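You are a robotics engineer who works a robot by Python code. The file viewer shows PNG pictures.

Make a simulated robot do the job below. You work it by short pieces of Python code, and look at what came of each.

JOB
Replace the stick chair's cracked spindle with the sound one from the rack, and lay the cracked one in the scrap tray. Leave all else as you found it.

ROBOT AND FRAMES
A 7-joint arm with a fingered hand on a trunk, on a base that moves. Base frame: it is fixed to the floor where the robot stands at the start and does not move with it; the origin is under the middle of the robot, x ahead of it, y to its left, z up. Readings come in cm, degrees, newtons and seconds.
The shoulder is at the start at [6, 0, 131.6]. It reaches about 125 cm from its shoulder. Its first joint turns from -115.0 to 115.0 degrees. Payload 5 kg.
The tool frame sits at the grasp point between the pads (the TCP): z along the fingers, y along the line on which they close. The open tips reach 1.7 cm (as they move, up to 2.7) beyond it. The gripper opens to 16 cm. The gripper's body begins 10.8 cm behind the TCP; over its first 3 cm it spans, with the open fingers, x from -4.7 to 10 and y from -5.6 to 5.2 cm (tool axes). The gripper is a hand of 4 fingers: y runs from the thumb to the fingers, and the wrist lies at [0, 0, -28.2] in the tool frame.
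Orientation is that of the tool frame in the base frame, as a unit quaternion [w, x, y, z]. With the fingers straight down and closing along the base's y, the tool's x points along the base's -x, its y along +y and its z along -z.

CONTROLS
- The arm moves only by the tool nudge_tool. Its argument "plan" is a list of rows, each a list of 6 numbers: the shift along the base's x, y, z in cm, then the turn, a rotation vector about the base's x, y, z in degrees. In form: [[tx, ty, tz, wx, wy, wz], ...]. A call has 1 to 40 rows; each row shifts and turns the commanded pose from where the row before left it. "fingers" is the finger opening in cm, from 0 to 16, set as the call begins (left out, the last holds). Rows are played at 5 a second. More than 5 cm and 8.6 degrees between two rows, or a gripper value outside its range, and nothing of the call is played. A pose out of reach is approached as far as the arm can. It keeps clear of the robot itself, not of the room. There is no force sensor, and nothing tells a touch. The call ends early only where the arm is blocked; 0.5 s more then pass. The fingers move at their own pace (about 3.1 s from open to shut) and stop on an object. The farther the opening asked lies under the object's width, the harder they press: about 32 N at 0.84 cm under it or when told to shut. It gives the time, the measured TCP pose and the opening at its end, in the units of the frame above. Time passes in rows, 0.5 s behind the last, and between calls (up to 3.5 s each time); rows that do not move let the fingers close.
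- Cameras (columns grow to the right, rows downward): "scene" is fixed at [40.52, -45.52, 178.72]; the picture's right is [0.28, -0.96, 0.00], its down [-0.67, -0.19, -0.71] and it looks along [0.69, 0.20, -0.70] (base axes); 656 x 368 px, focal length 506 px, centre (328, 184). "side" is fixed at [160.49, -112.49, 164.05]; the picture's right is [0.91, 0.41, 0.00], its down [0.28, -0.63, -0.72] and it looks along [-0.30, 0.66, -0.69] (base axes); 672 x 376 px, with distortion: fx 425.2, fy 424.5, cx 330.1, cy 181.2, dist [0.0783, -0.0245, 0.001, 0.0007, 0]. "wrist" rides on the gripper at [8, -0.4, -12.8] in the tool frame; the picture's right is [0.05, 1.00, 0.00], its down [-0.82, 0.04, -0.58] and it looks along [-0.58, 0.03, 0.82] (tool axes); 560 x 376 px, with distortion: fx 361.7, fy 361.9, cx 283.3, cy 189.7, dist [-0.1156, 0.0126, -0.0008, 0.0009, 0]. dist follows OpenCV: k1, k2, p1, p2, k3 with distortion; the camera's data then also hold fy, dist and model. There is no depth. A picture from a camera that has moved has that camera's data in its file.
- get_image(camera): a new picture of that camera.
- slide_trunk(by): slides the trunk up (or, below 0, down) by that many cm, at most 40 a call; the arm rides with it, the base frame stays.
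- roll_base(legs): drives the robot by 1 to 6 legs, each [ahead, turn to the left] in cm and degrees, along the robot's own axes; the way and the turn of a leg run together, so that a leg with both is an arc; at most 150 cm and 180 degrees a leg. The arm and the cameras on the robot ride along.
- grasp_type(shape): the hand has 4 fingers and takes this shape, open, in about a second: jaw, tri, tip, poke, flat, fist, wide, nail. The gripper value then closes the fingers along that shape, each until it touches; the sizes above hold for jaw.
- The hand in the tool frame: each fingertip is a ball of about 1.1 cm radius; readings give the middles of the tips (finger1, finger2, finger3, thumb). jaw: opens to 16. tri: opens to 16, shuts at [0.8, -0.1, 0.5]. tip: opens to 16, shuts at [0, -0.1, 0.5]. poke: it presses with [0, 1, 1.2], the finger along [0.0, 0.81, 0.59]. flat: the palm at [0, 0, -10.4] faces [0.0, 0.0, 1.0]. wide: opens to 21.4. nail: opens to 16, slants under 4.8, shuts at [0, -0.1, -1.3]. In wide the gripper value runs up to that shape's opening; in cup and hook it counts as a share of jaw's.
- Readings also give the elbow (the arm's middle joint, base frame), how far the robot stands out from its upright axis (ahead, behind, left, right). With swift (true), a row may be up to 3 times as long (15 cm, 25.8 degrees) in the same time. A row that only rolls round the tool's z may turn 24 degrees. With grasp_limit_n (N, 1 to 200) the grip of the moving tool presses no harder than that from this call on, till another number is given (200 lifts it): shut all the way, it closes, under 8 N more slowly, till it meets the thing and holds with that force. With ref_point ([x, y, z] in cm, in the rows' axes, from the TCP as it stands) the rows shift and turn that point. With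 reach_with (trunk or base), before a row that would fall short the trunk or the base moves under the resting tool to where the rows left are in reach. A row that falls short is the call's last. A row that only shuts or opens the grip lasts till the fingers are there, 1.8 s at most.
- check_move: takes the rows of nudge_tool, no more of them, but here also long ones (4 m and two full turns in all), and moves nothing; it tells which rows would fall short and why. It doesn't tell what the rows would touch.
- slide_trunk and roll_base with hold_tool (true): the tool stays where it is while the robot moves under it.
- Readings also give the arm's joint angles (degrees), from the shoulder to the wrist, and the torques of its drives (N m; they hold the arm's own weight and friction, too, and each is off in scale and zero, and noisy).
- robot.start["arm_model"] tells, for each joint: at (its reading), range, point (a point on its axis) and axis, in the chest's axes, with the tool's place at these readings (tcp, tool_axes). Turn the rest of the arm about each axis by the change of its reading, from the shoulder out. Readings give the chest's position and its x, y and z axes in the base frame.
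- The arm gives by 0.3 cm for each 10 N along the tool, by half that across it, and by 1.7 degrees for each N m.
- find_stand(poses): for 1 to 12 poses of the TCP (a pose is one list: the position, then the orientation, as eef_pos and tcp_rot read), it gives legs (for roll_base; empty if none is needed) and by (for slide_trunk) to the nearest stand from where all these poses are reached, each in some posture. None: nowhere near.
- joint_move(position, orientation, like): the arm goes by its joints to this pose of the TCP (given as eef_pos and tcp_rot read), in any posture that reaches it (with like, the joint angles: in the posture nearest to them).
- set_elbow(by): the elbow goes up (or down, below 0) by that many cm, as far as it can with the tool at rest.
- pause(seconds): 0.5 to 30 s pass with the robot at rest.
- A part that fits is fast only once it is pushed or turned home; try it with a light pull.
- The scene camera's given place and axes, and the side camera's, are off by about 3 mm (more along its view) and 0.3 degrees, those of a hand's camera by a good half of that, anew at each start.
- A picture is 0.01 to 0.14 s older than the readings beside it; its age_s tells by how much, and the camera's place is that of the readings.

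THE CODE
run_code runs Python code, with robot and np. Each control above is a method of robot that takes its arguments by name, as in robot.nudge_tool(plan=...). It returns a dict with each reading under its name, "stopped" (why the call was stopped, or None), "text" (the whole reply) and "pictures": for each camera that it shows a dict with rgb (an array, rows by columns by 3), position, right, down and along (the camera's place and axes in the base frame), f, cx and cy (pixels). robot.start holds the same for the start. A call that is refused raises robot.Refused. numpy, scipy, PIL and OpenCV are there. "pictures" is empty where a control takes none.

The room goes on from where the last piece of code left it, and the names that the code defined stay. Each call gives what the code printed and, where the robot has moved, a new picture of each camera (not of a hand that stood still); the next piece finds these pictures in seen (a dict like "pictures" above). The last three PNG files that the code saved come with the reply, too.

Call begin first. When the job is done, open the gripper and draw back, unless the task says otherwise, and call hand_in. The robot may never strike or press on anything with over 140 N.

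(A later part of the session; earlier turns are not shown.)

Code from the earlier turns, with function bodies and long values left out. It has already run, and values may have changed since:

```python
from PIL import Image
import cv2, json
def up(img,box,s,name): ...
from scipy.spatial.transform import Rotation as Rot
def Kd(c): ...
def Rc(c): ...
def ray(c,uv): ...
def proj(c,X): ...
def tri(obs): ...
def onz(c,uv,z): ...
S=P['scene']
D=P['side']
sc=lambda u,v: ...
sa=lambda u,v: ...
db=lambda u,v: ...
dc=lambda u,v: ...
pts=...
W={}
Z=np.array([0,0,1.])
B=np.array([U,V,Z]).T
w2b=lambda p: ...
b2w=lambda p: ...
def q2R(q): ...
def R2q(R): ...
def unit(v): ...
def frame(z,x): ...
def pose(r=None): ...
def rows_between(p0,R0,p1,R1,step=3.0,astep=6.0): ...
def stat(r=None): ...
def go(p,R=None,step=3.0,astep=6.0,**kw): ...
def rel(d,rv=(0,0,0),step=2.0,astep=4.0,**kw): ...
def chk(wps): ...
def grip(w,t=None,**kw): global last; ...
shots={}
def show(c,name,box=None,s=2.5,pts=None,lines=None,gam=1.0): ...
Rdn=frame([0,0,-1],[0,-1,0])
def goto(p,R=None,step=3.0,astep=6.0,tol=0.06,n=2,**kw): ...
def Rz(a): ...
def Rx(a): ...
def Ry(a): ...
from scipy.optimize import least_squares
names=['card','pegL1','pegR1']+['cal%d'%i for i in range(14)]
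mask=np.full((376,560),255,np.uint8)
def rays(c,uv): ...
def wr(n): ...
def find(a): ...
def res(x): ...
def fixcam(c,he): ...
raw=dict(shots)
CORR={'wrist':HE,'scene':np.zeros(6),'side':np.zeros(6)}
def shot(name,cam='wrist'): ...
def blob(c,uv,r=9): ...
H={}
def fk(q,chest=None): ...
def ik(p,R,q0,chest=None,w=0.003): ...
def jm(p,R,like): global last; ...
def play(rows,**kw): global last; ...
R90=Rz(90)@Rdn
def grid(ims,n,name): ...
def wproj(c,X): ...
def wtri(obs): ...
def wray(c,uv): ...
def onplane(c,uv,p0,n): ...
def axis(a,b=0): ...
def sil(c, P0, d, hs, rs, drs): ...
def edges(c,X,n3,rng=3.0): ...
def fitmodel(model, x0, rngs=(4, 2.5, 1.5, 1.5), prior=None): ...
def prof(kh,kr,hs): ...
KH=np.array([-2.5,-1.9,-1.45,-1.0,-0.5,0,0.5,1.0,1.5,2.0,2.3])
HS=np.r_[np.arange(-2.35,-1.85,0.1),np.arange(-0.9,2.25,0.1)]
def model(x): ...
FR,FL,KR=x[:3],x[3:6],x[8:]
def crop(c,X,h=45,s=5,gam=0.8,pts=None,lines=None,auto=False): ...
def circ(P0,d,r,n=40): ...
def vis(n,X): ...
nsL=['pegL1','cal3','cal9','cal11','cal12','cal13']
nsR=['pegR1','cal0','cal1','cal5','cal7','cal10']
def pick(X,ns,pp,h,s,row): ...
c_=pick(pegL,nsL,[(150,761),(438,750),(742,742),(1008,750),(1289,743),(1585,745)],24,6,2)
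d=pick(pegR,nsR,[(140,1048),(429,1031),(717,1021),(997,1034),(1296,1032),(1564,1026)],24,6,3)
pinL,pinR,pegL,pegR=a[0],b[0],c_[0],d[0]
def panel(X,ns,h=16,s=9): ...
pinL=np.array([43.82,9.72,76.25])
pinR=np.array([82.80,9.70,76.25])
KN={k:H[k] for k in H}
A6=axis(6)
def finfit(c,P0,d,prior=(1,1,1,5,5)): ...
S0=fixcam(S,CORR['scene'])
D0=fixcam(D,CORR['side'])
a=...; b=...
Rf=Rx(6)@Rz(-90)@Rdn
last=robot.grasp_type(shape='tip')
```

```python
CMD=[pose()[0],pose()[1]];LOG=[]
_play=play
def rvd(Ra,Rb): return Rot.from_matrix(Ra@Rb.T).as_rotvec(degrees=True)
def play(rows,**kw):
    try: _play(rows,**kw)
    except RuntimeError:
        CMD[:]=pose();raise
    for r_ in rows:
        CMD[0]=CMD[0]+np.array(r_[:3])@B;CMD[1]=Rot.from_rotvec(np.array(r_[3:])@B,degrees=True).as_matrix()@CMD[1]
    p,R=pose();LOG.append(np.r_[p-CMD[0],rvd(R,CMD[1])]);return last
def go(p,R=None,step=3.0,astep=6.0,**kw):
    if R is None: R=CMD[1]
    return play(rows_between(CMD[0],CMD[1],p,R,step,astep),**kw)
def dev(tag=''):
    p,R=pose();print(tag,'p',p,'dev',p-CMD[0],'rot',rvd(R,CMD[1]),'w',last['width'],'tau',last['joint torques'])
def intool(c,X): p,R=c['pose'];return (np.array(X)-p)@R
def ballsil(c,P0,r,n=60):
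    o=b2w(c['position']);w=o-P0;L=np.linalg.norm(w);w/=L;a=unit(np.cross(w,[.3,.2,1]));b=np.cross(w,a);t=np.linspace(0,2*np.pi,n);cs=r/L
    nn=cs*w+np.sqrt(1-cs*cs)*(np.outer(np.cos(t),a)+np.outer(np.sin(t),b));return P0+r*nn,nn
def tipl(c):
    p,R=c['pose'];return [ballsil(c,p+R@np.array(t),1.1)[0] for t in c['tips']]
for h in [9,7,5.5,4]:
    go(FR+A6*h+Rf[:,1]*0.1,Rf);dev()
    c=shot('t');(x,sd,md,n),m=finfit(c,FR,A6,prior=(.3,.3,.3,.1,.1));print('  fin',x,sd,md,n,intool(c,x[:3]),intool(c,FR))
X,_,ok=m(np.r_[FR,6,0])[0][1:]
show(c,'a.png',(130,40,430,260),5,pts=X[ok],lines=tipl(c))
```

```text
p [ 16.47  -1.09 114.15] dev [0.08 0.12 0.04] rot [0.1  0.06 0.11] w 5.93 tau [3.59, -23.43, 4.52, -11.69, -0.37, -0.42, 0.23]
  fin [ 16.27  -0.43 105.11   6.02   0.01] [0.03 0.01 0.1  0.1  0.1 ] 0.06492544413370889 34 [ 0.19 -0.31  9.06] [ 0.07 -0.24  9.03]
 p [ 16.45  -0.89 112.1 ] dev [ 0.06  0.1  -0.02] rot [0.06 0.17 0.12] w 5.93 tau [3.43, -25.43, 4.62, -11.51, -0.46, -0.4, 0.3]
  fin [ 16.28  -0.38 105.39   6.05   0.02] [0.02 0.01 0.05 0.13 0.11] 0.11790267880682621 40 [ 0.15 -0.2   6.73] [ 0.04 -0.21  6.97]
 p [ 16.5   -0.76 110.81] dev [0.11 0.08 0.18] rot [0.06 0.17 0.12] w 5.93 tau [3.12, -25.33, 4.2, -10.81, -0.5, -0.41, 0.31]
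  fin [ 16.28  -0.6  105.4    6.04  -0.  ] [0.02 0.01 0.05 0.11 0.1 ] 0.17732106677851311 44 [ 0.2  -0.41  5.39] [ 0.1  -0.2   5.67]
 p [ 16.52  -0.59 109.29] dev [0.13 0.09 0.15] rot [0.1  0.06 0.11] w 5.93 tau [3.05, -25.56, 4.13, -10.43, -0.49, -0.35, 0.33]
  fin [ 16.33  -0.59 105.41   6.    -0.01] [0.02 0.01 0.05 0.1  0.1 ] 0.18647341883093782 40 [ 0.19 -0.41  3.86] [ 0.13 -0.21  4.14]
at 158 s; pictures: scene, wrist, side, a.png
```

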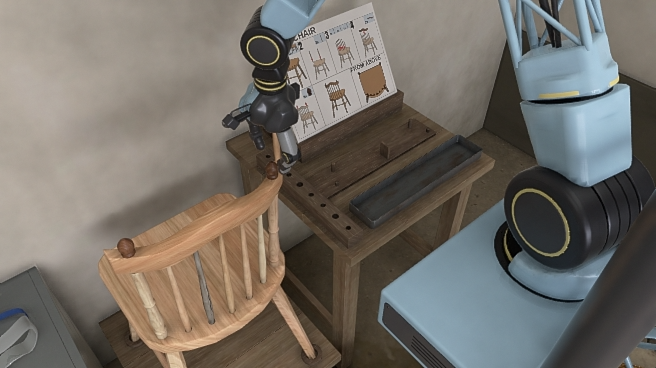

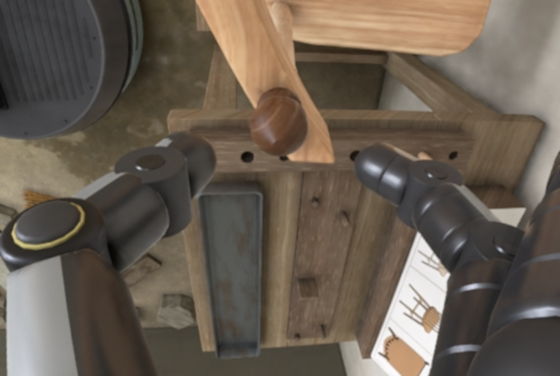

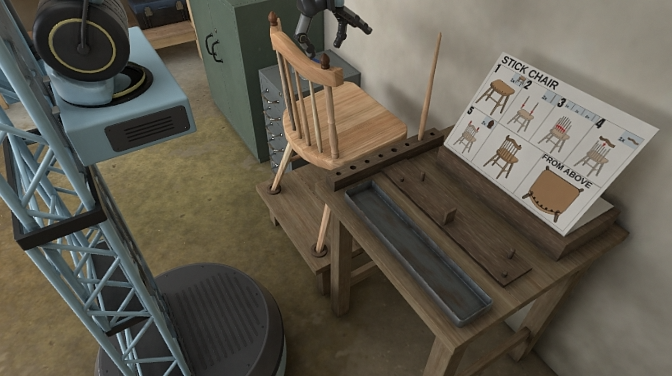

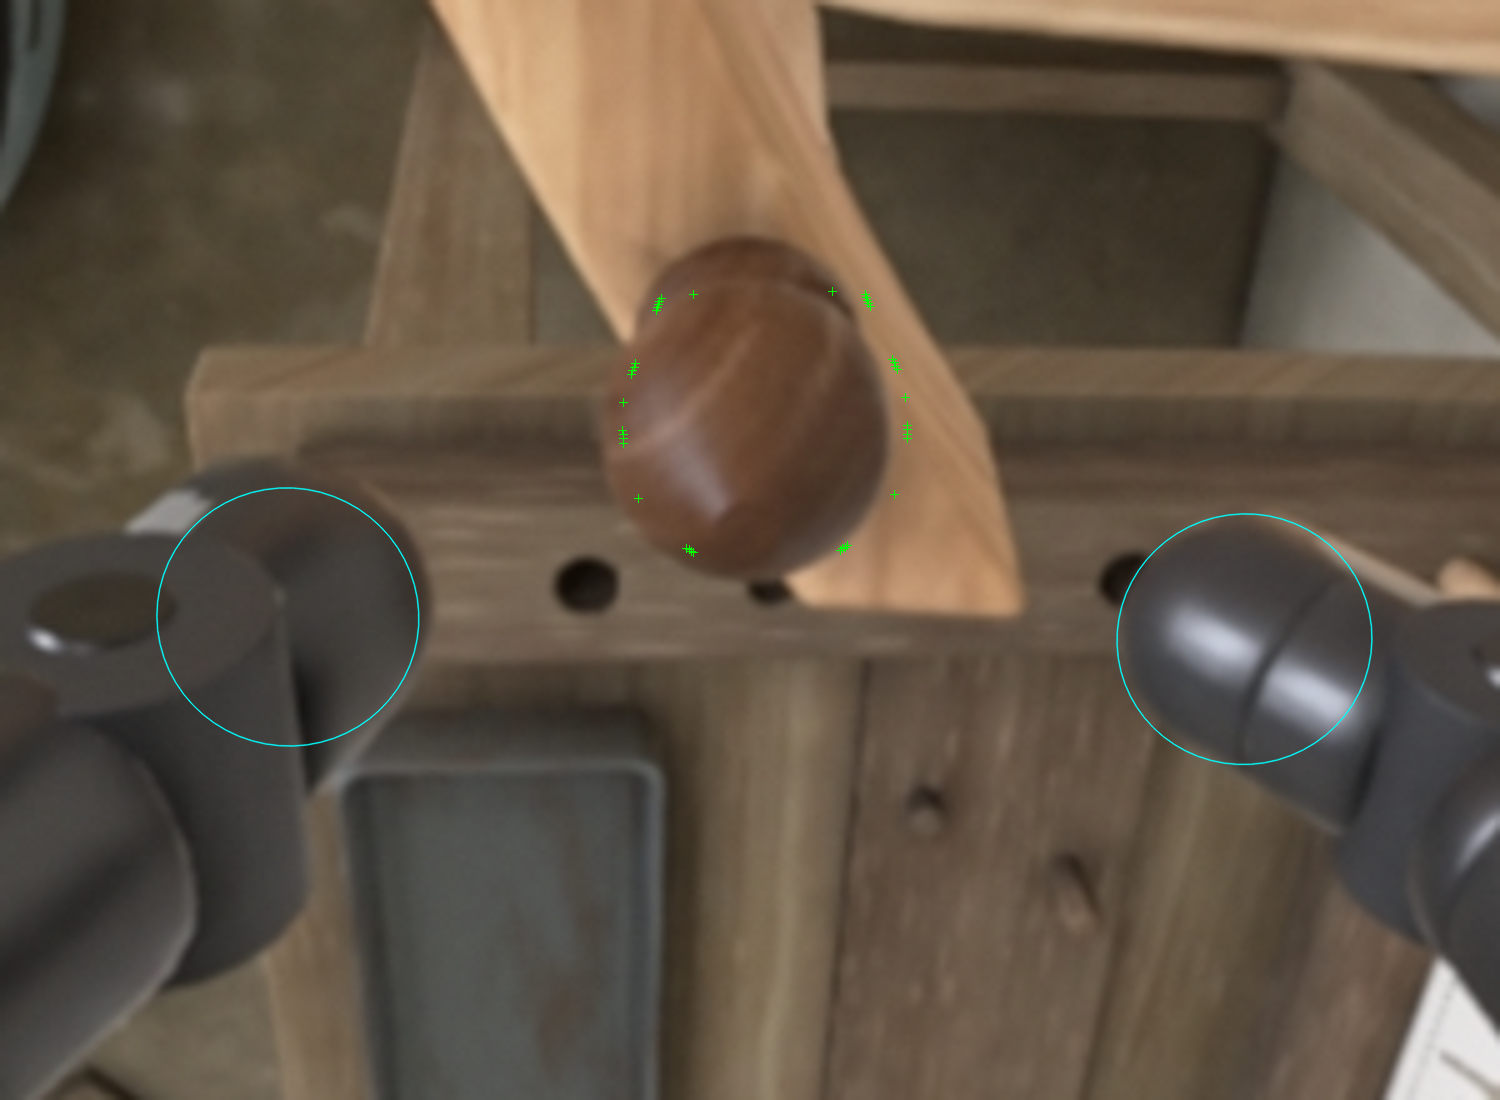

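```python
def wait(t=0.5):
    global last
    last=robot.pause(seconds=t)
def fin_in_tool(guess,prior=(.3,.3,.15,.1,.1),name='t'):
    wait();c=shot(name);p,R=c['pose'];(x,sd,md,n),m=finfit(c,p+R@np.array(guess),-R[:,2],prior=prior)
    X,_,ok=m(x)[0][1:];c['sil']=X[ok]
    f=intool(c,x[:3]);print('  in tool',f,'world',x,'fit',round(md,2),n);return f,c
f,c=fin_in_tool([0.15,-0.35,4.0])
rel(CMD[1]@np.array([f[0],f[1],2.0]));dev()
f,c=fin_in_tool([0,0,2.0])
rel(CMD[1]@np.array([f[0],f[1],0])-A6*1.5);dev()
f,c=fin_in_tool([0,0,0.5])
show(c,'a.png',(130,60,430,280),4,pts=c['sil'],lines=tipl(c))
cs=shot('s','side');cc=shot('c','scene');grid([crop(cs,FR,30,10)[0],crop(cc,FR,30,10)[0]],2,'b.png')
```

```text
in tool [ 0.17 -0.34  3.9 ] world [ 16.32  -0.49 105.34   6.07   0.06] fit 0.17 43
 p [ 16.42  -0.51 107.16] dev [0.19 0.3  0.05] rot [0.06 0.17 0.12] w 5.93 tau [3.12, -27.99, 4.56, -10.05, -0.4, -0.25, 0.33]
  in tool [ 0.14 -0.2   2.01] world [ 16.27  -0.52 105.18   5.37   0.05] fit 0.19 47
 p [ 16.06  -0.84 105.73] dev [-0.02  0.01  0.13] rot [0.1  0.06 0.11] w 5.93 tau [3.19, -27.33, 3.85, -9.64, -0.51, -0.38, 0.31]
  in tool [ 0.07 -0.05  0.47] world [ 16.01  -0.81 105.24   6.11   0.07] fit 0.4 26
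at 161 s; pictures: scene, wrist, side, a.png, b.png
```

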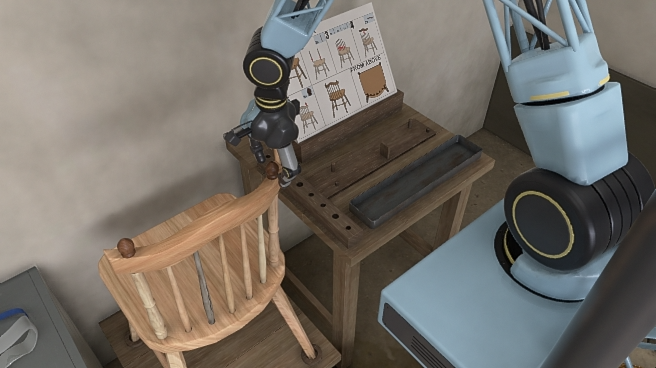

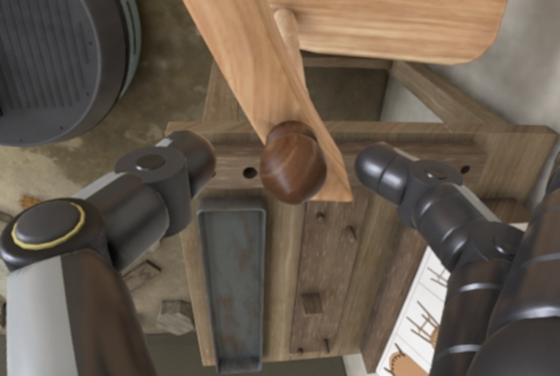

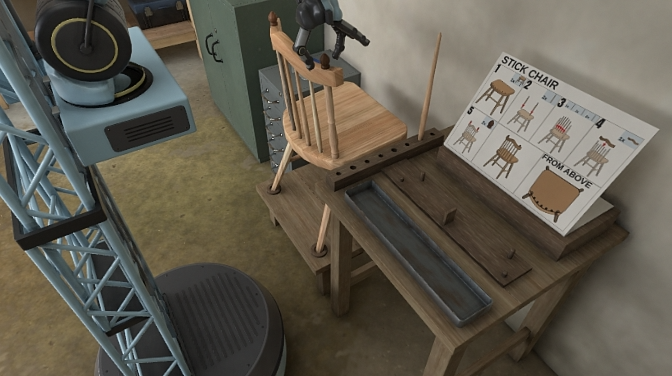

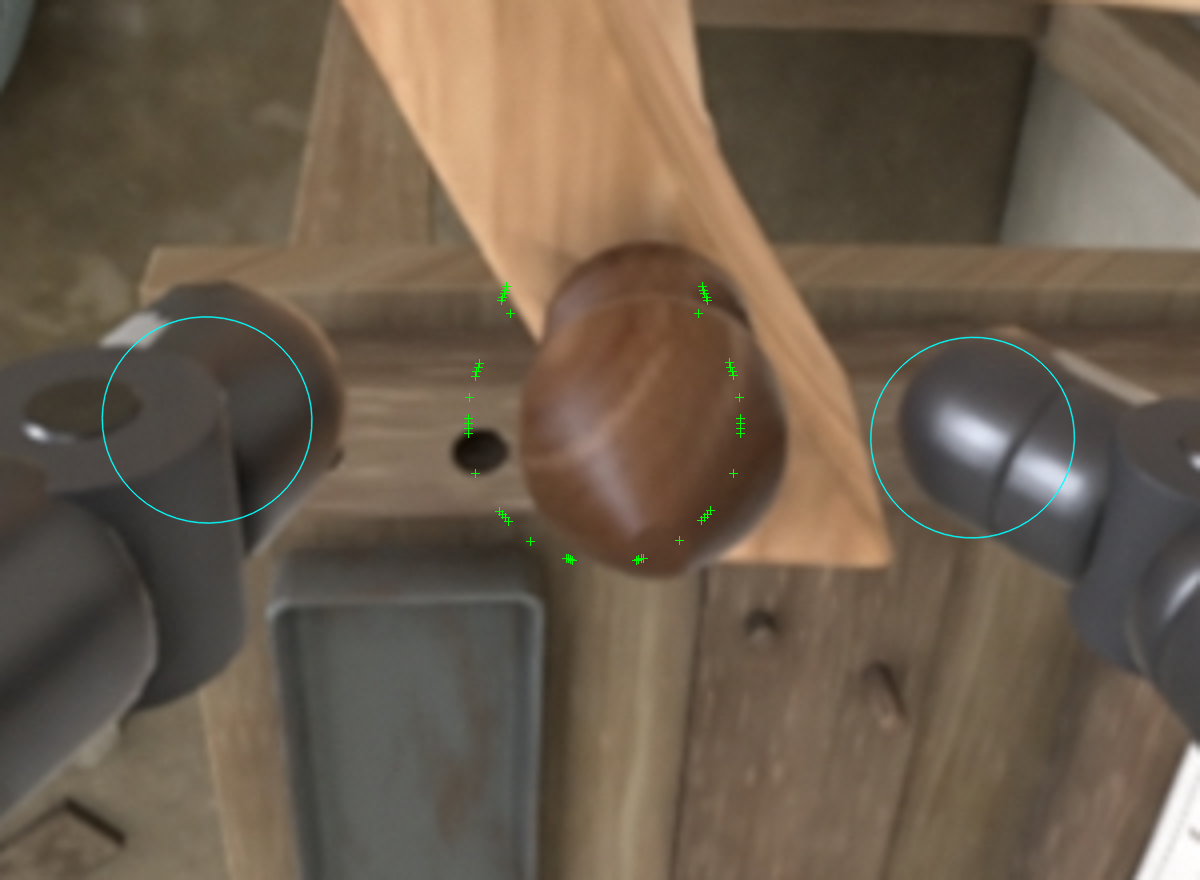

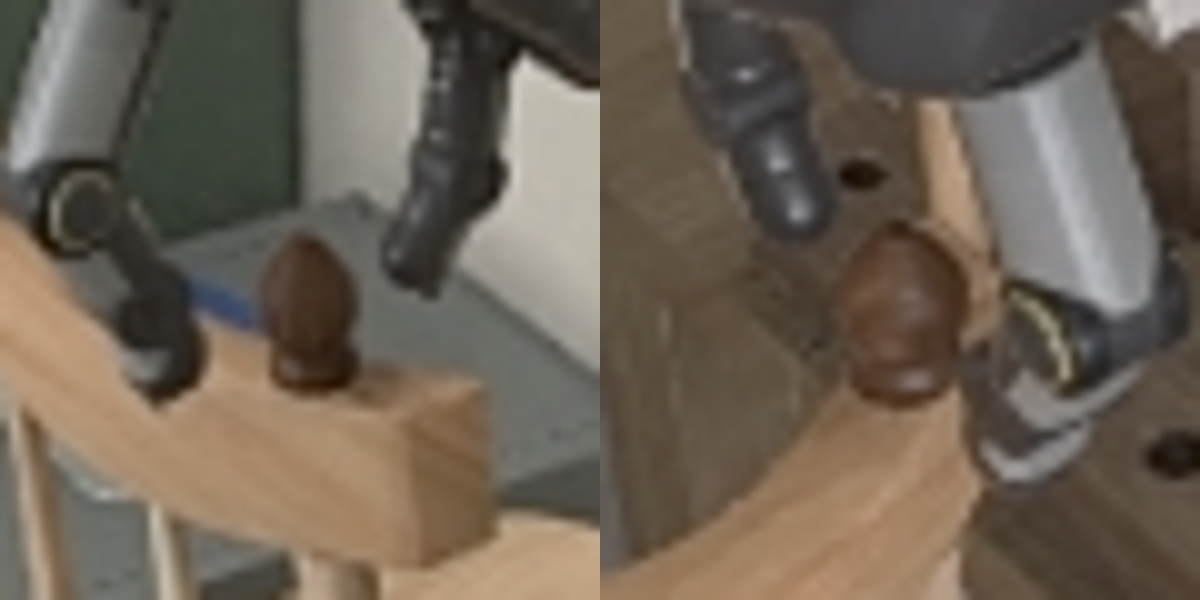

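```python
L=[]
for k,c in raw.items():
    if c['rgb'].shape[1]!=560: continue
    p,R=c['pose'];t=(b2w(c['position'])-p)@R;Rr=Rc(c)@B@R;L.append(np.r_[t,Rot.from_matrix(Rr).as_rotvec(degrees=True)]);print(k,L[-1])
L=np.array(L);print(L.mean(0),L.std(0))
r=robot.get_image(camera='wrist');print(r['text'],r.keys(),{a:b for a,b in r['pictures']['wrist'].items() if a!='rgb'})
print(last['text'])
```

```text
card [  8.03  -0.36 -12.99  28.19  26.7  -83.89]
pegL1 [  8.12  -0.48 -12.83  28.22  26.37 -84.11]
pegR1 [  8.17  -0.4  -12.86  28.19  26.7  -84.05]
cal0 [  8.08  -0.39 -12.75  28.29  26.72 -83.96]
cal1 [  8.08  -0.36 -12.92  28.15  26.64 -84.1 ]
cal2 [  8.02  -0.29 -13.03  28.06  26.78 -84.14]
cal3 [  8.13  -0.53 -12.81  28.17  26.63 -83.91]
cal4 [  8.25  -0.45 -12.98  28.26  26.76 -84.18]
cal5 [  7.97  -0.25 -12.76  28.26  26.74 -84.07]
cal6 [  8.01  -0.39 -12.87  28.24  26.74 -84.16]
cal7 [  8.22  -0.31 -12.9   27.97  26.69 -84.12]
cal8 [  8.14  -0.26 -12.79  28.1   26.93 -83.96]
cal9 [  8.11  -0.35 -12.84  28.14  26.81 -84.03]
cal10 [  7.99  -0.49 -12.91  28.06  26.68 -84.16]
cal11 [  8.08  -0.24 -12.92  28.    26.65 -84.14]
cal12 [  7.93  -0.32 -12.77  28.08  26.91 -84.06]
cal13 [  8.02  -0.4  -12.7   27.94  26.61 -84.11]
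fR1 [  8.19  -0.23 -12.88  28.28  26.84 -83.92]
fR2 [  8.21  -0.43 -12.87  28.33  26.8  -84.05]
mid1 [  8.03  -0.41 -12.93  28.36  26.67 -84.14]
fL2 [  8.2   -0.46 -12.82  27.98  26.85 -84.09]
fL1 [  8.18  -0.34 -12.73  28.29  26.74 -83.96]
mid2 [  8.13  -0.38 -12.88  28.13  26.62 -84.06]
top0 [  8.19  -0.47 -12.89  28.24  26.76 -84.13]
sL [  7.98  -0.56 -12.87  28.21  26.77 -84.01]
x [  7.86  -0.1  -12.82  28.1   26.73 -83.95]
sR [  8.05  -0.51 -12.84  28.36  26.59 -83.97]
sB [  7.97  -0.32 -12.88  28.12  26.7  -84.03]
t [  8.1   -0.27 -12.79  28.06  26.57 -84.23]
[  8.08  -0.37 -12.86  28.16  26.71 -84.06] [0.1  0.1  0.08 0.11 0.11 0.09]
taken dict_keys(['stopped', 'text', 'taken', 'pictures']) {'position': array([105.22,  -9.27, 118.41]), 'right': array([0.51, 0.85, 0.11]), 'down': array([ 0.67, -0.47,  0.58]), 'along': array([ 0.54, -0.22, -0.81]), 'f': 361.7, 'cx': 283.3, 'cy': 189.7, 'fy': 361.9, 'dist': array([-0.12,  0.01, -0.  ,  0.  ,  0.  ]), 'model': 'radial', 'age_s': 0.079}
clock: 161.4
eef_pos: [112.84, -12.43, 105.71]
tcp_rot: [0.015, 0.291, 0.955, 0.051]
width: 5.93
shape: tip
fingertips: [[2.99, 12.27, -1.18], [-0.05, 3.99, 0.57], [-3.01, 12.48, -1.5], [-0.04, -4.3, 0.33]]
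joint angles: [8.1, 31.3, 25.2, 123.8, -34.6, 25.3, 44.3]
joint torques: [3.42, -28.09, 4.12, -9.66, -0.47, -0.28, 0.3]
elbow: [110.8, -41.51, 171.73]
trunk travel left (down, up): [-66.5, 32.5]
robot x, y, heading: [88.91, -69.63, 55.9]
stands out: [74.3, 31.0, 35.0, 35.0]
chest position: [89.05, -69.28, 131.04]
chest axes: [[0.5609, 0.8279, -0.0001], [-0.8279, 0.5609, -0.0001], [0.0, 0.0002, 1.0]]
at 161 s; pictures: none, as the robot has not moved
```

```python
CTp=L.mean(0)[:3];CTR=Rot.from_rotvec(L.mean(0)[3:],degrees=True).as_matrix()
def rebuild(c,p,R):
    c=dict(c);c['position']=w2b(p+R@CTp);c['right'],c['down'],c['along']=CTR@R.T@B.T;c['pose']=(p,R);return fixcam(c,CORR['wrist'])
def best(c):
    p1,R1=c['pose'];R2=B.T@Rot.from_matrix(Rc(c)).as_matrix().T@CTR
    R=Rot.from_matrix([R1,R2]).mean().as_matrix();p2=b2w(c['position'])-R@CTp
    return rebuild(c,(p1+p2)/2,R)
def shot(name,cam='wrist'):
    r=robot.get_image(camera=cam); c=dict(r['pictures'][cam]); c['pose']=pose(); c['tips']=last['fingertips'];c['cmd']=(CMD[0].copy(),CMD[1].copy());raw[name]=c
    c=best(c) if cam=='wrist' else fixcam(c,CORR[cam]); shots[name]=c; return c
for k in raw:
    if raw[k]['rgb'].shape[1]==560 and k not in names: shots[k]=best(raw[k])
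def finfit(c,P0,d,prior=(1,1,1,5,5),rngs=(10,6,3,2,1.5)):
    r,dr=prof(KH,KR,HS)
    a=np.degrees(np.arctan2(-d[1],d[2]));b=np.degrees(np.arctan2(d[0],d[2]))
    cs=c if isinstance(c,list) else [c]
    m=lambda x:[(c,*sil(c,x[:3],axis(x[3],x[4]),HS,r,dr)) for c in cs]
    return fitmodel(m,np.r_[P0,a,b],rngs=rngs,prior=prior),m
def tipl(c):
    p,R=c['pose'];return [ballsil(c,p+R@np.array(t),r)[0] for t,r in zip(c['tips'],[1,1,1,1.25])]
f,c=fin_in_tool([-0.1,0.25,0.5])
rel(CMD[1]@np.array([f[0],f[1],f[2]-0.45]));dev()
f,c=fin_in_tool([0,0,0.45])
show(c,'a.png',(130,60,430,280),4,pts=c['sil'],lines=tipl(c))
```

```text
in tool [-0.22  0.37  0.5 ] world [ 16.28  -0.33 105.22   5.03   0.14] fit 0.22 46
 p [ 16.32  -0.32 105.62] dev [0.02 0.16 0.03] rot [0.06 0.17 0.12] w 5.93 tau [3.62, -28.12, 4.76, -9.64, -0.36, -0.3, 0.31]
  in tool [0.02 0.06 0.46] world [ 16.32  -0.33 105.12   4.92   0.08] fit 0.24 48
at 163 s; pictures: scene, wrist, side, a.png
```

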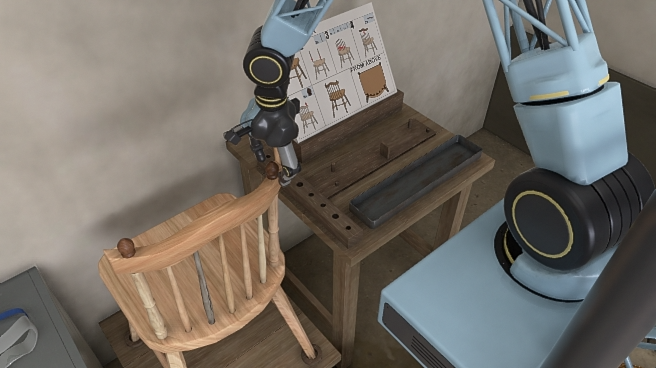

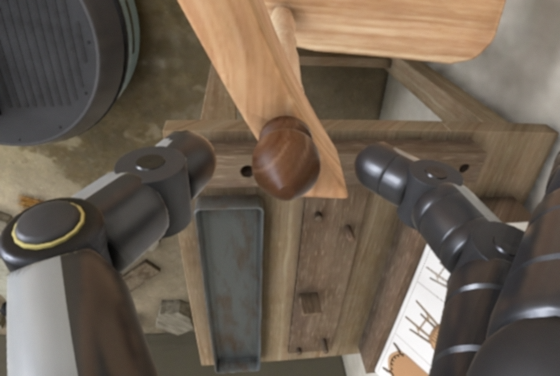

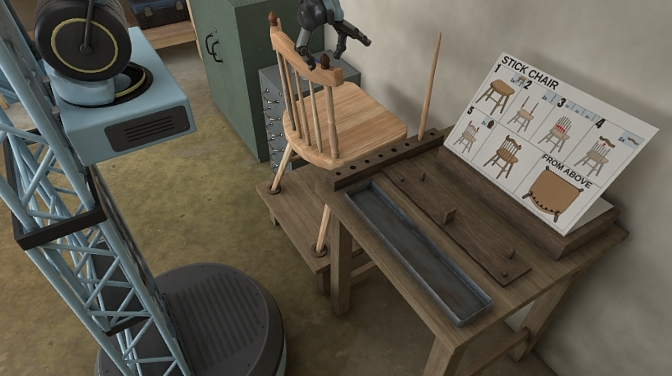

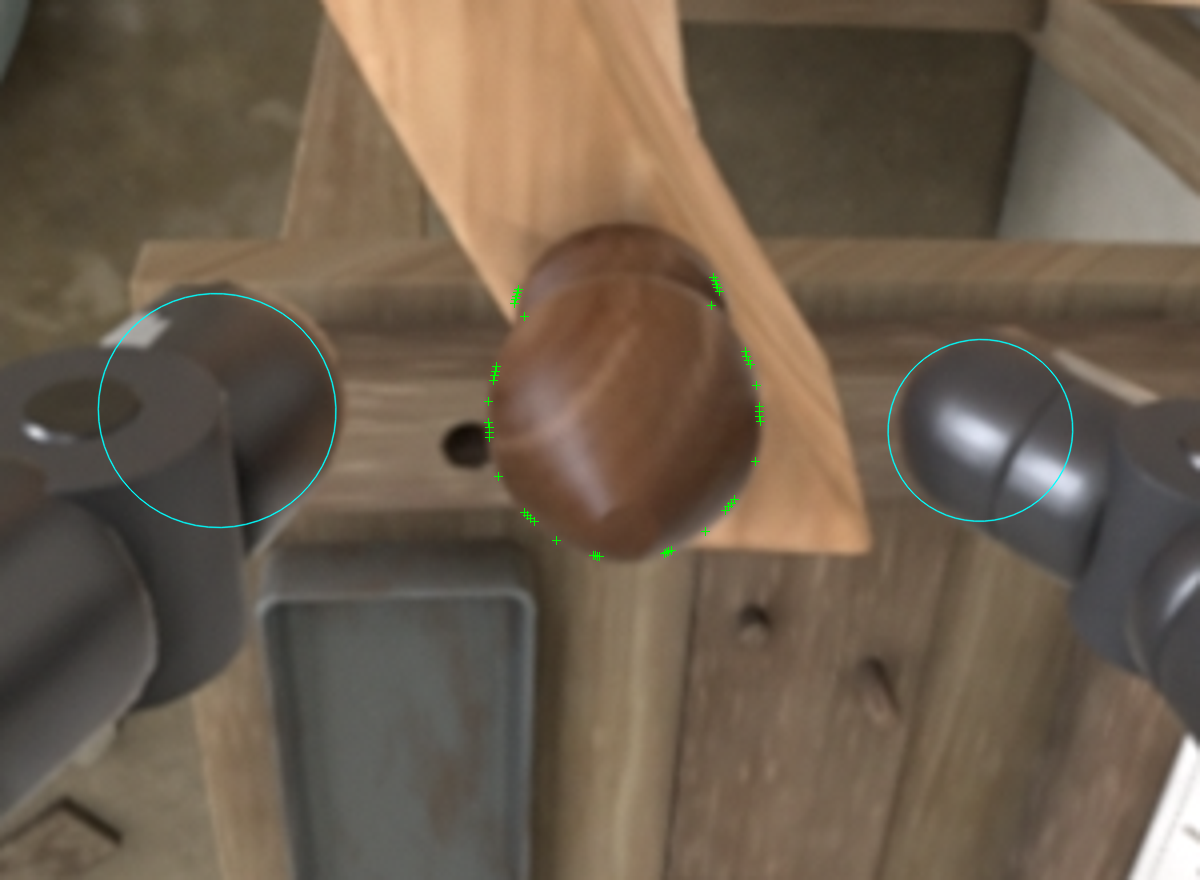

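```python
shots['finR_home']=c;cmdFR=(CMD[0].copy(),CMD[1].copy())
grip(3.8,0.5);grip(0,1.0,grasp_limit_n=20);dev('closed');print(last['fingertips'])
f,c1=fin_in_tool([0,0,0.45]);a=show(c1,'/tmp/t.png',(180,80,400,250),3.5,lines=tipl(c1))
rel(A6*0.6,step=0.2);dev('pull');print(last['fingertips'])
f,c2=fin_in_tool([0,0,0.45]);b=show(c2,'/tmp/t.png',(180,80,400,250),3.5,lines=tipl(c2))
grid([a,b],2,'a.png')
cs=shot('s','side');cc=shot('c','scene');grid([crop(cs,FR,30,10)[0],crop(cc,FR,30,10)[0]],2,'b.png')
```

```text
closed p [ 16.28  -0.37 105.53] dev [-0.02  0.11 -0.06] rot [0.1  0.06 0.11] w 2.63 tau [3.32, -28.2, 4.55, -10.1, -0.47, -0.24, 0.31]
[[3.07, 9.98, 0.35], [-0.01, 2.22, 0.61], [-2.95, 10.68, -0.04], [-0.05, -2.3, 0.35]]
  in tool [-0.1   0.16  0.62] world [ 16.39  -0.18 104.96   3.07   0.09] fit 0.17 44
pull p [ 16.44  -0.37 106.2 ] dev [0.14 0.17 0.01] rot [0.2 0.1 0. ] w 2.52 tau [3.72, -29.78, 4.45, -11.2, -0.42, -0.12, 0.26]
[[3.07, 9.98, 0.35], [-0.01, 2.22, 0.61], [-2.95, 10.68, -0.04], [-0.05, -2.3, 0.35]]
  in tool [-0.09  0.14  0.68] world [ 16.49  -0.2  105.5    3.07   0.08] fit 0.22 46
at 170 s; pictures: scene, wrist, side, t.png, a.png, b.png
```

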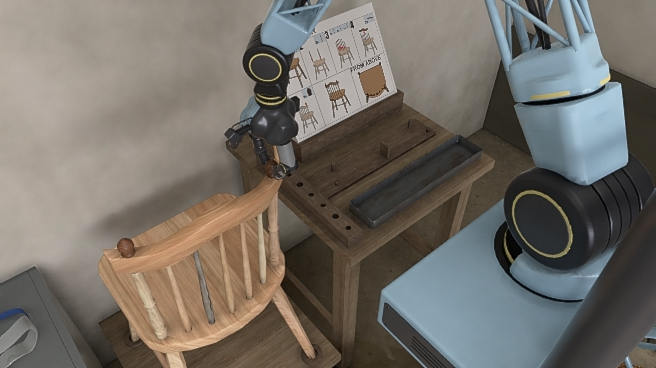

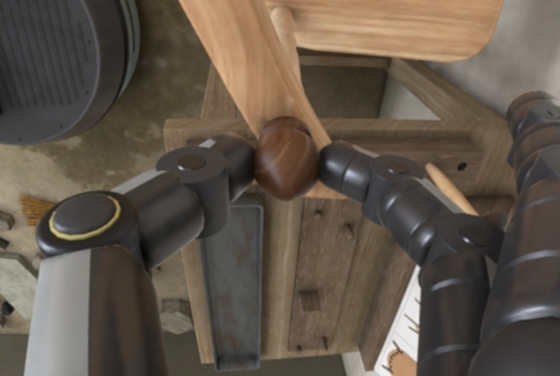

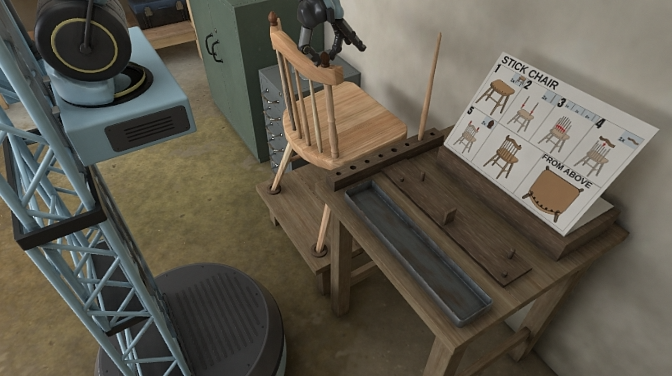

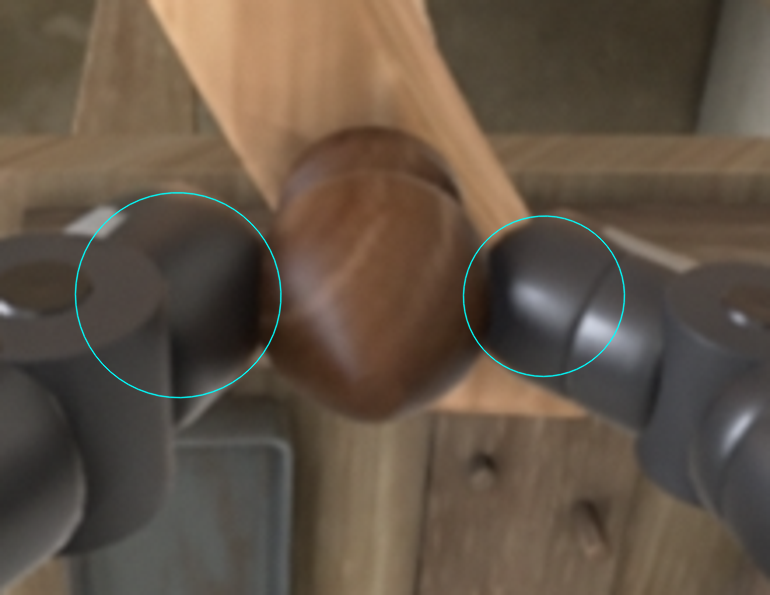

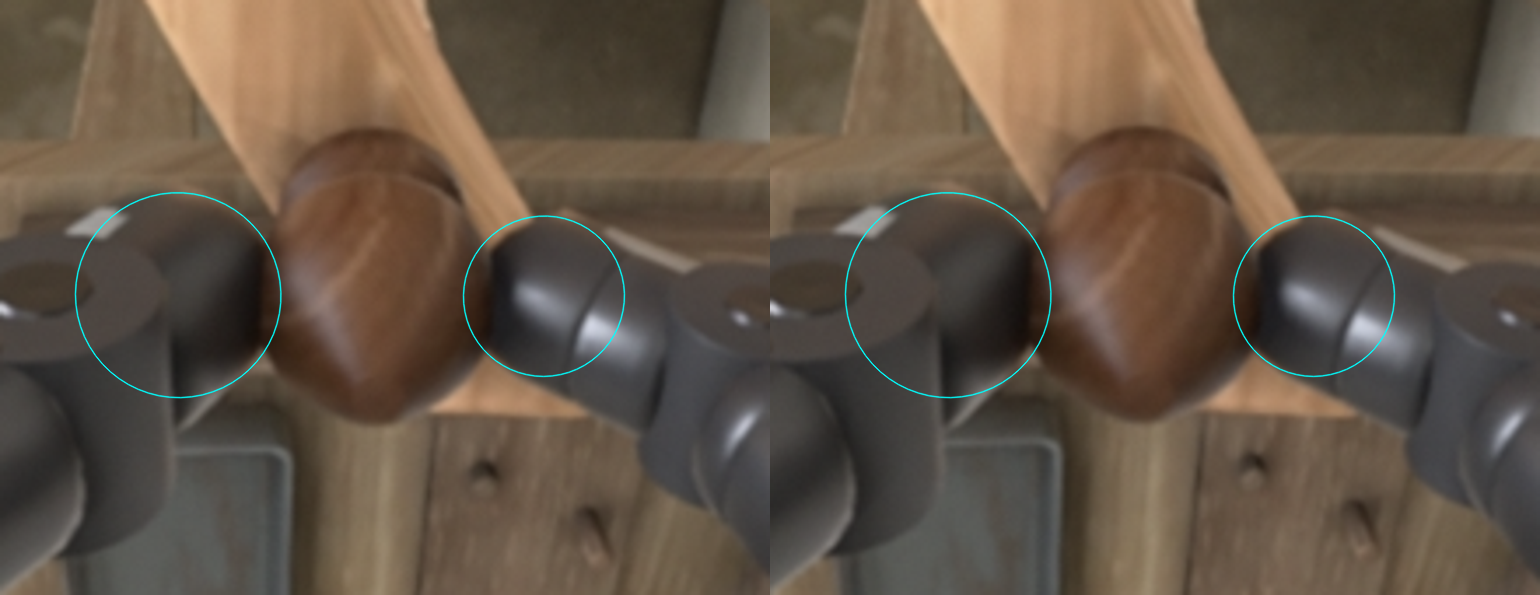

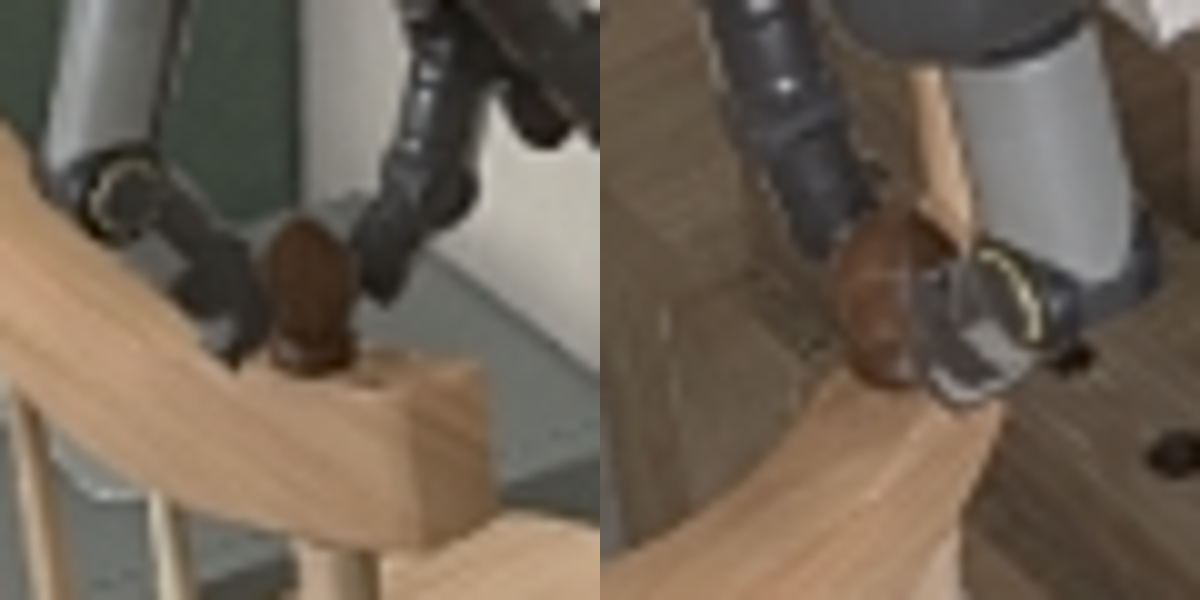

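```python
def cmp(c0,c1,box,s,name):
    a=show(c0,'/tmp/t.png',box,s);b=show(c1,'/tmp/t.png',box,s)
    g0=a.mean(2);g1=b.mean(2);g1=g1*np.median(g0)/np.median(g1)
    d=np.clip(128+3*(g1-g0),0,255).astype(np.uint8)
    Image.fromarray(np.hstack([a,b,np.dstack([d]*3)])).save(name)
cmp(D0,cs,(255,0,415,280),3.5,'a.png');cmp(S0,cc,(90,150,330,368),2.6,'b.png')
import os; os.remove('/tmp/t.png')
```

```text
at 170 s; pictures: a.png, b.png
```

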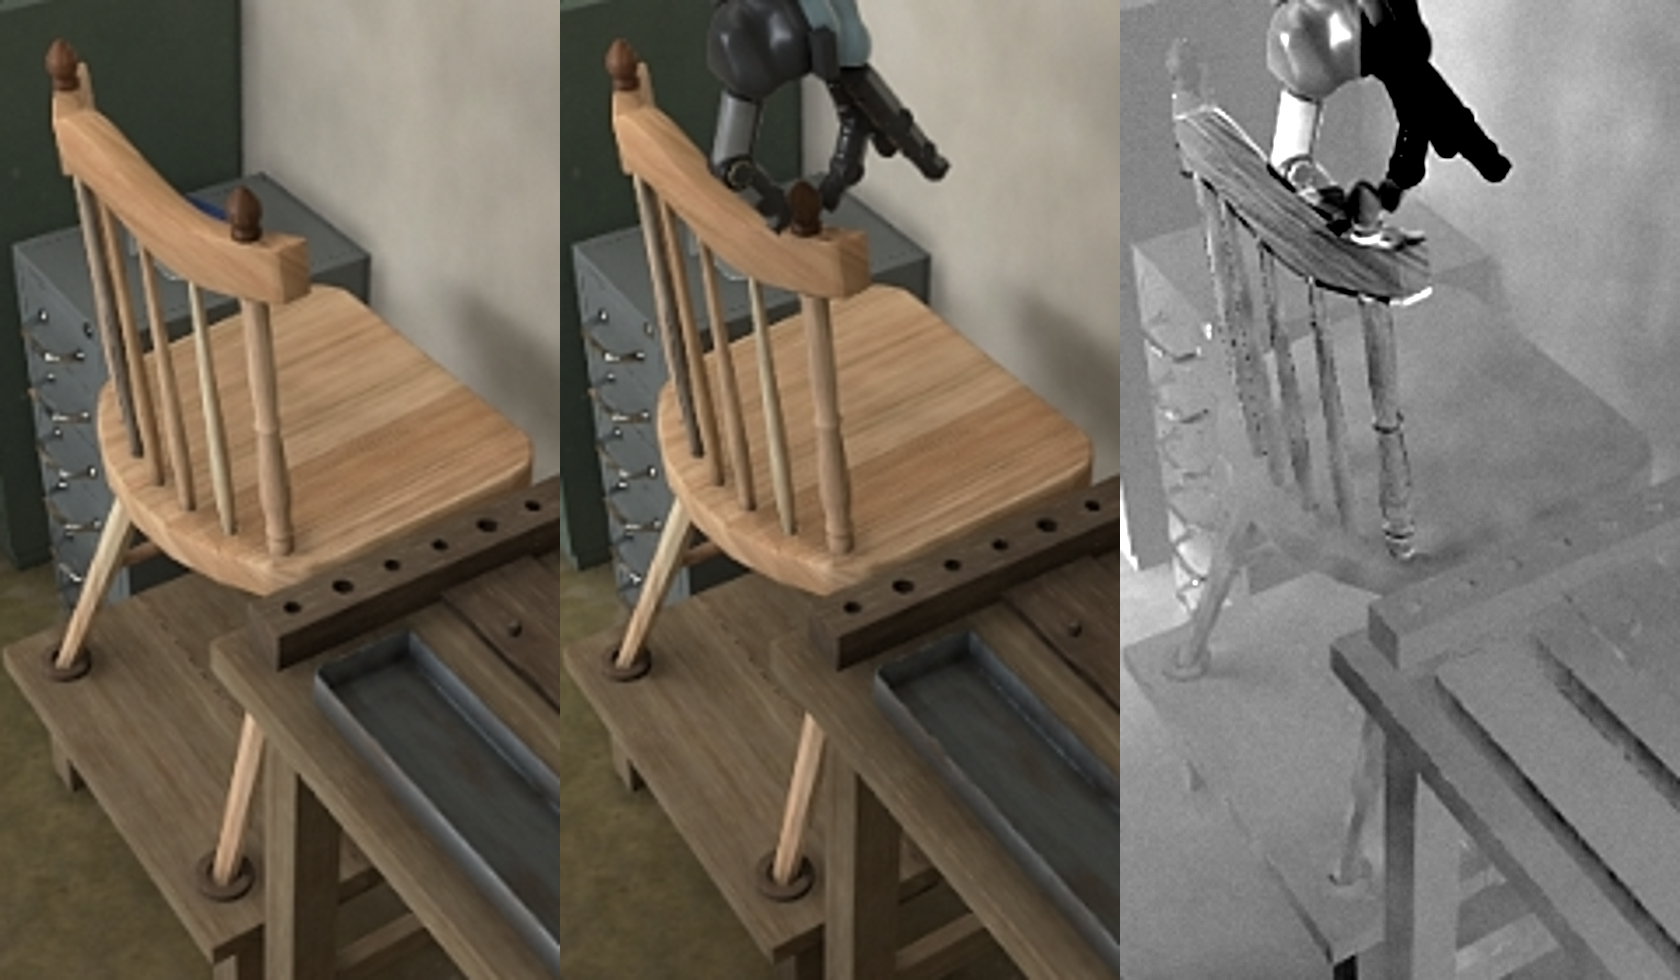

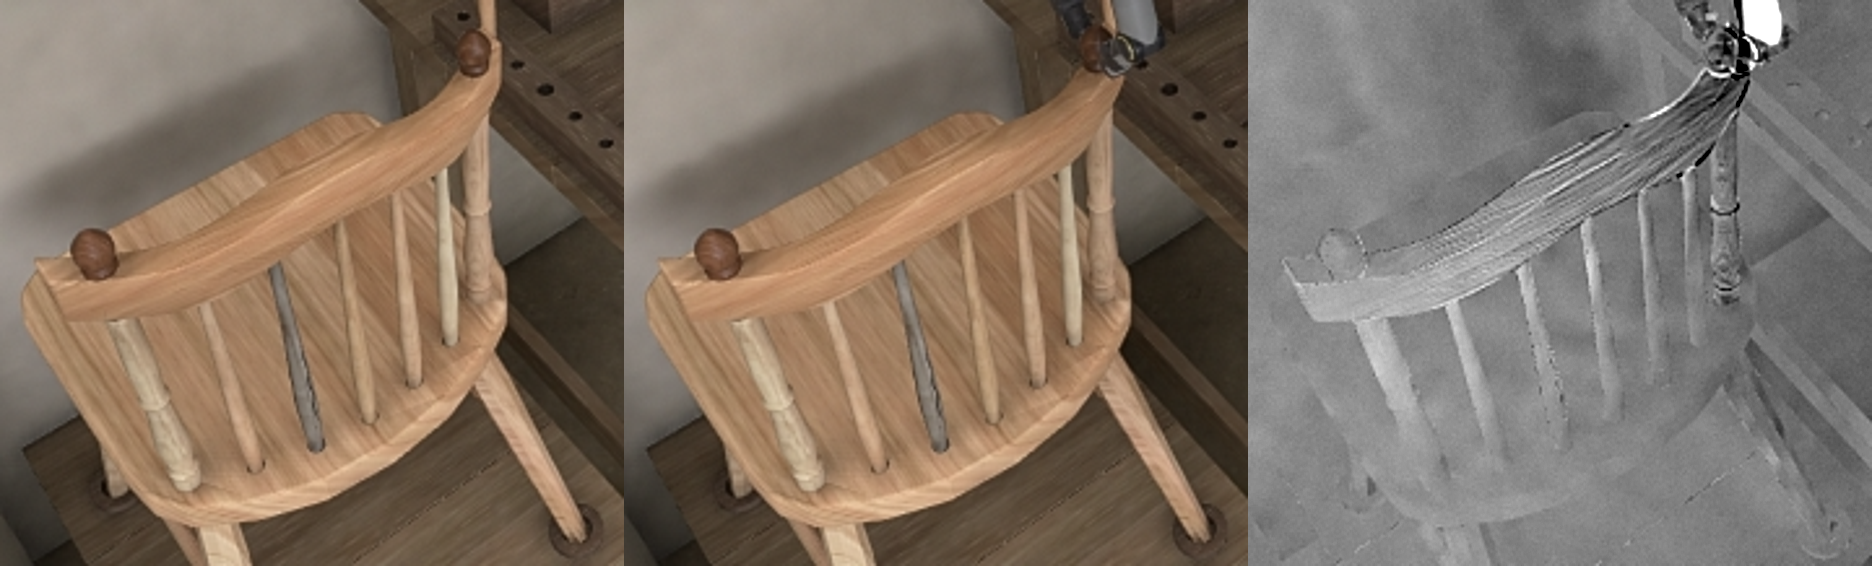

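```python
import io
def show(c,name=None,box=None,s=2.5,pts=None,lines=None,gam=1.0):
    img=c['rgb']
    if gam!=1: img=(255*(img/255.)**gam).astype(np.uint8)
    if box is None: box=(0,0,img.shape[1],img.shape[0])
    im=Image.fromarray(img).crop(box); im=np.array(im.resize((int(im.width*s),int(im.height*s)),Image.BICUBIC))
    if pts is not None:
        for uv in wproj(c,pts): cv2.drawMarker(im,(int(round((uv[0]-box[0])*s)),int(round((uv[1]-box[1])*s))),(0,255,0),cv2.MARKER_CROSS,7,1)
    for L_ in (lines or []):
        cv2.polylines(im,[np.round((wproj(c,L_)-box[:2])*s*16).astype(np.int32)],False,(0,255,255),1,cv2.LINE_AA,4)
    if name: Image.fromarray(im).save(name)
    return im
def cmp(c0,c1,box,s,name=None):
    a=show(c0,None,box,s);b=show(c1,None,box,s)
    g0=a.mean(2);g1=b.mean(2);g1=g1*np.median(g0)/np.median(g1)
    d=np.clip(128+3*(g1-g0),0,255).astype(np.uint8);o=np.hstack([a,b,np.dstack([d]*3)])
    if name: Image.fromarray(o).save(name)
    return o
rel(-A6*0.6,step=0.2);dev('down');grip(4.2,1.0)
f,c0=fin_in_tool([0,0,0.45]);s0=shot('s','side')
grip(0,2.5,grasp_limit_n=3);dev('closed');print(last['fingertips'])
f,c1=fin_in_tool([0,0,0.45])
rel(A6*0.6,step=0.1);dev('pull');print(last['fingertips'])
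f,c2=fin_in_tool([0,0,0.45]);s2=shot('s','side')
grid([show(c,None,(220,80,360,230),4) for c in (c0,c1,c2)],3,'a.png')
cmp(D0,s2,(290,30,370,170),7,'b.png');cmp(D0,s0,(290,30,370,170),5,'c.png');
```

```text
down p [ 16.41  -0.27 105.56] dev [ 0.11  0.21 -0.03] rot [0.17 0.21 0.01] w 2.52 tau [3.18, -27.7, 4.34, -10.4, -0.43, -0.49, 0.26]
  in tool [-0.    0.05  0.41] world [ 16.41  -0.24 105.19   4.87   0.07] fit 0.19 44
closed p [ 16.42  -0.3  105.56] dev [ 0.12  0.18 -0.03] rot [0.09 0.06 0.  ] w 2.55 tau [3.36, -28.13, 4.19, -10.23, -0.4, -0.31, 0.27]
[[3.03, 11.12, -0.48], [-0.04, 2.44, 0.57], [-2.93, 11.0, -0.43], [-0.04, -2.56, 0.39]]
  in tool [-0.14  0.12  0.69] world [ 16.54  -0.14 104.92   3.18   0.08] fit 0.19 44
pull p [ 16.24  -0.43 106.06] dev [-0.06  0.1  -0.13] rot [0.09 0.06 0.  ] w 2.49 tau [3.82, -28.73, 4.67, -10.68, -0.43, -0.15, 0.21]
[[3.03, 11.12, -0.48], [0.07, 2.28, 0.5], [-2.93, 11.0, -0.43], [-0.04, -2.53, 0.42]]
  in tool [-0.11  0.06  1.02] world [ 16.37  -0.28 105.12   4.3    0.11] fit 0.24 44
at 181 s; pictures: scene, wrist, side, a.png, b.png, c.png
```

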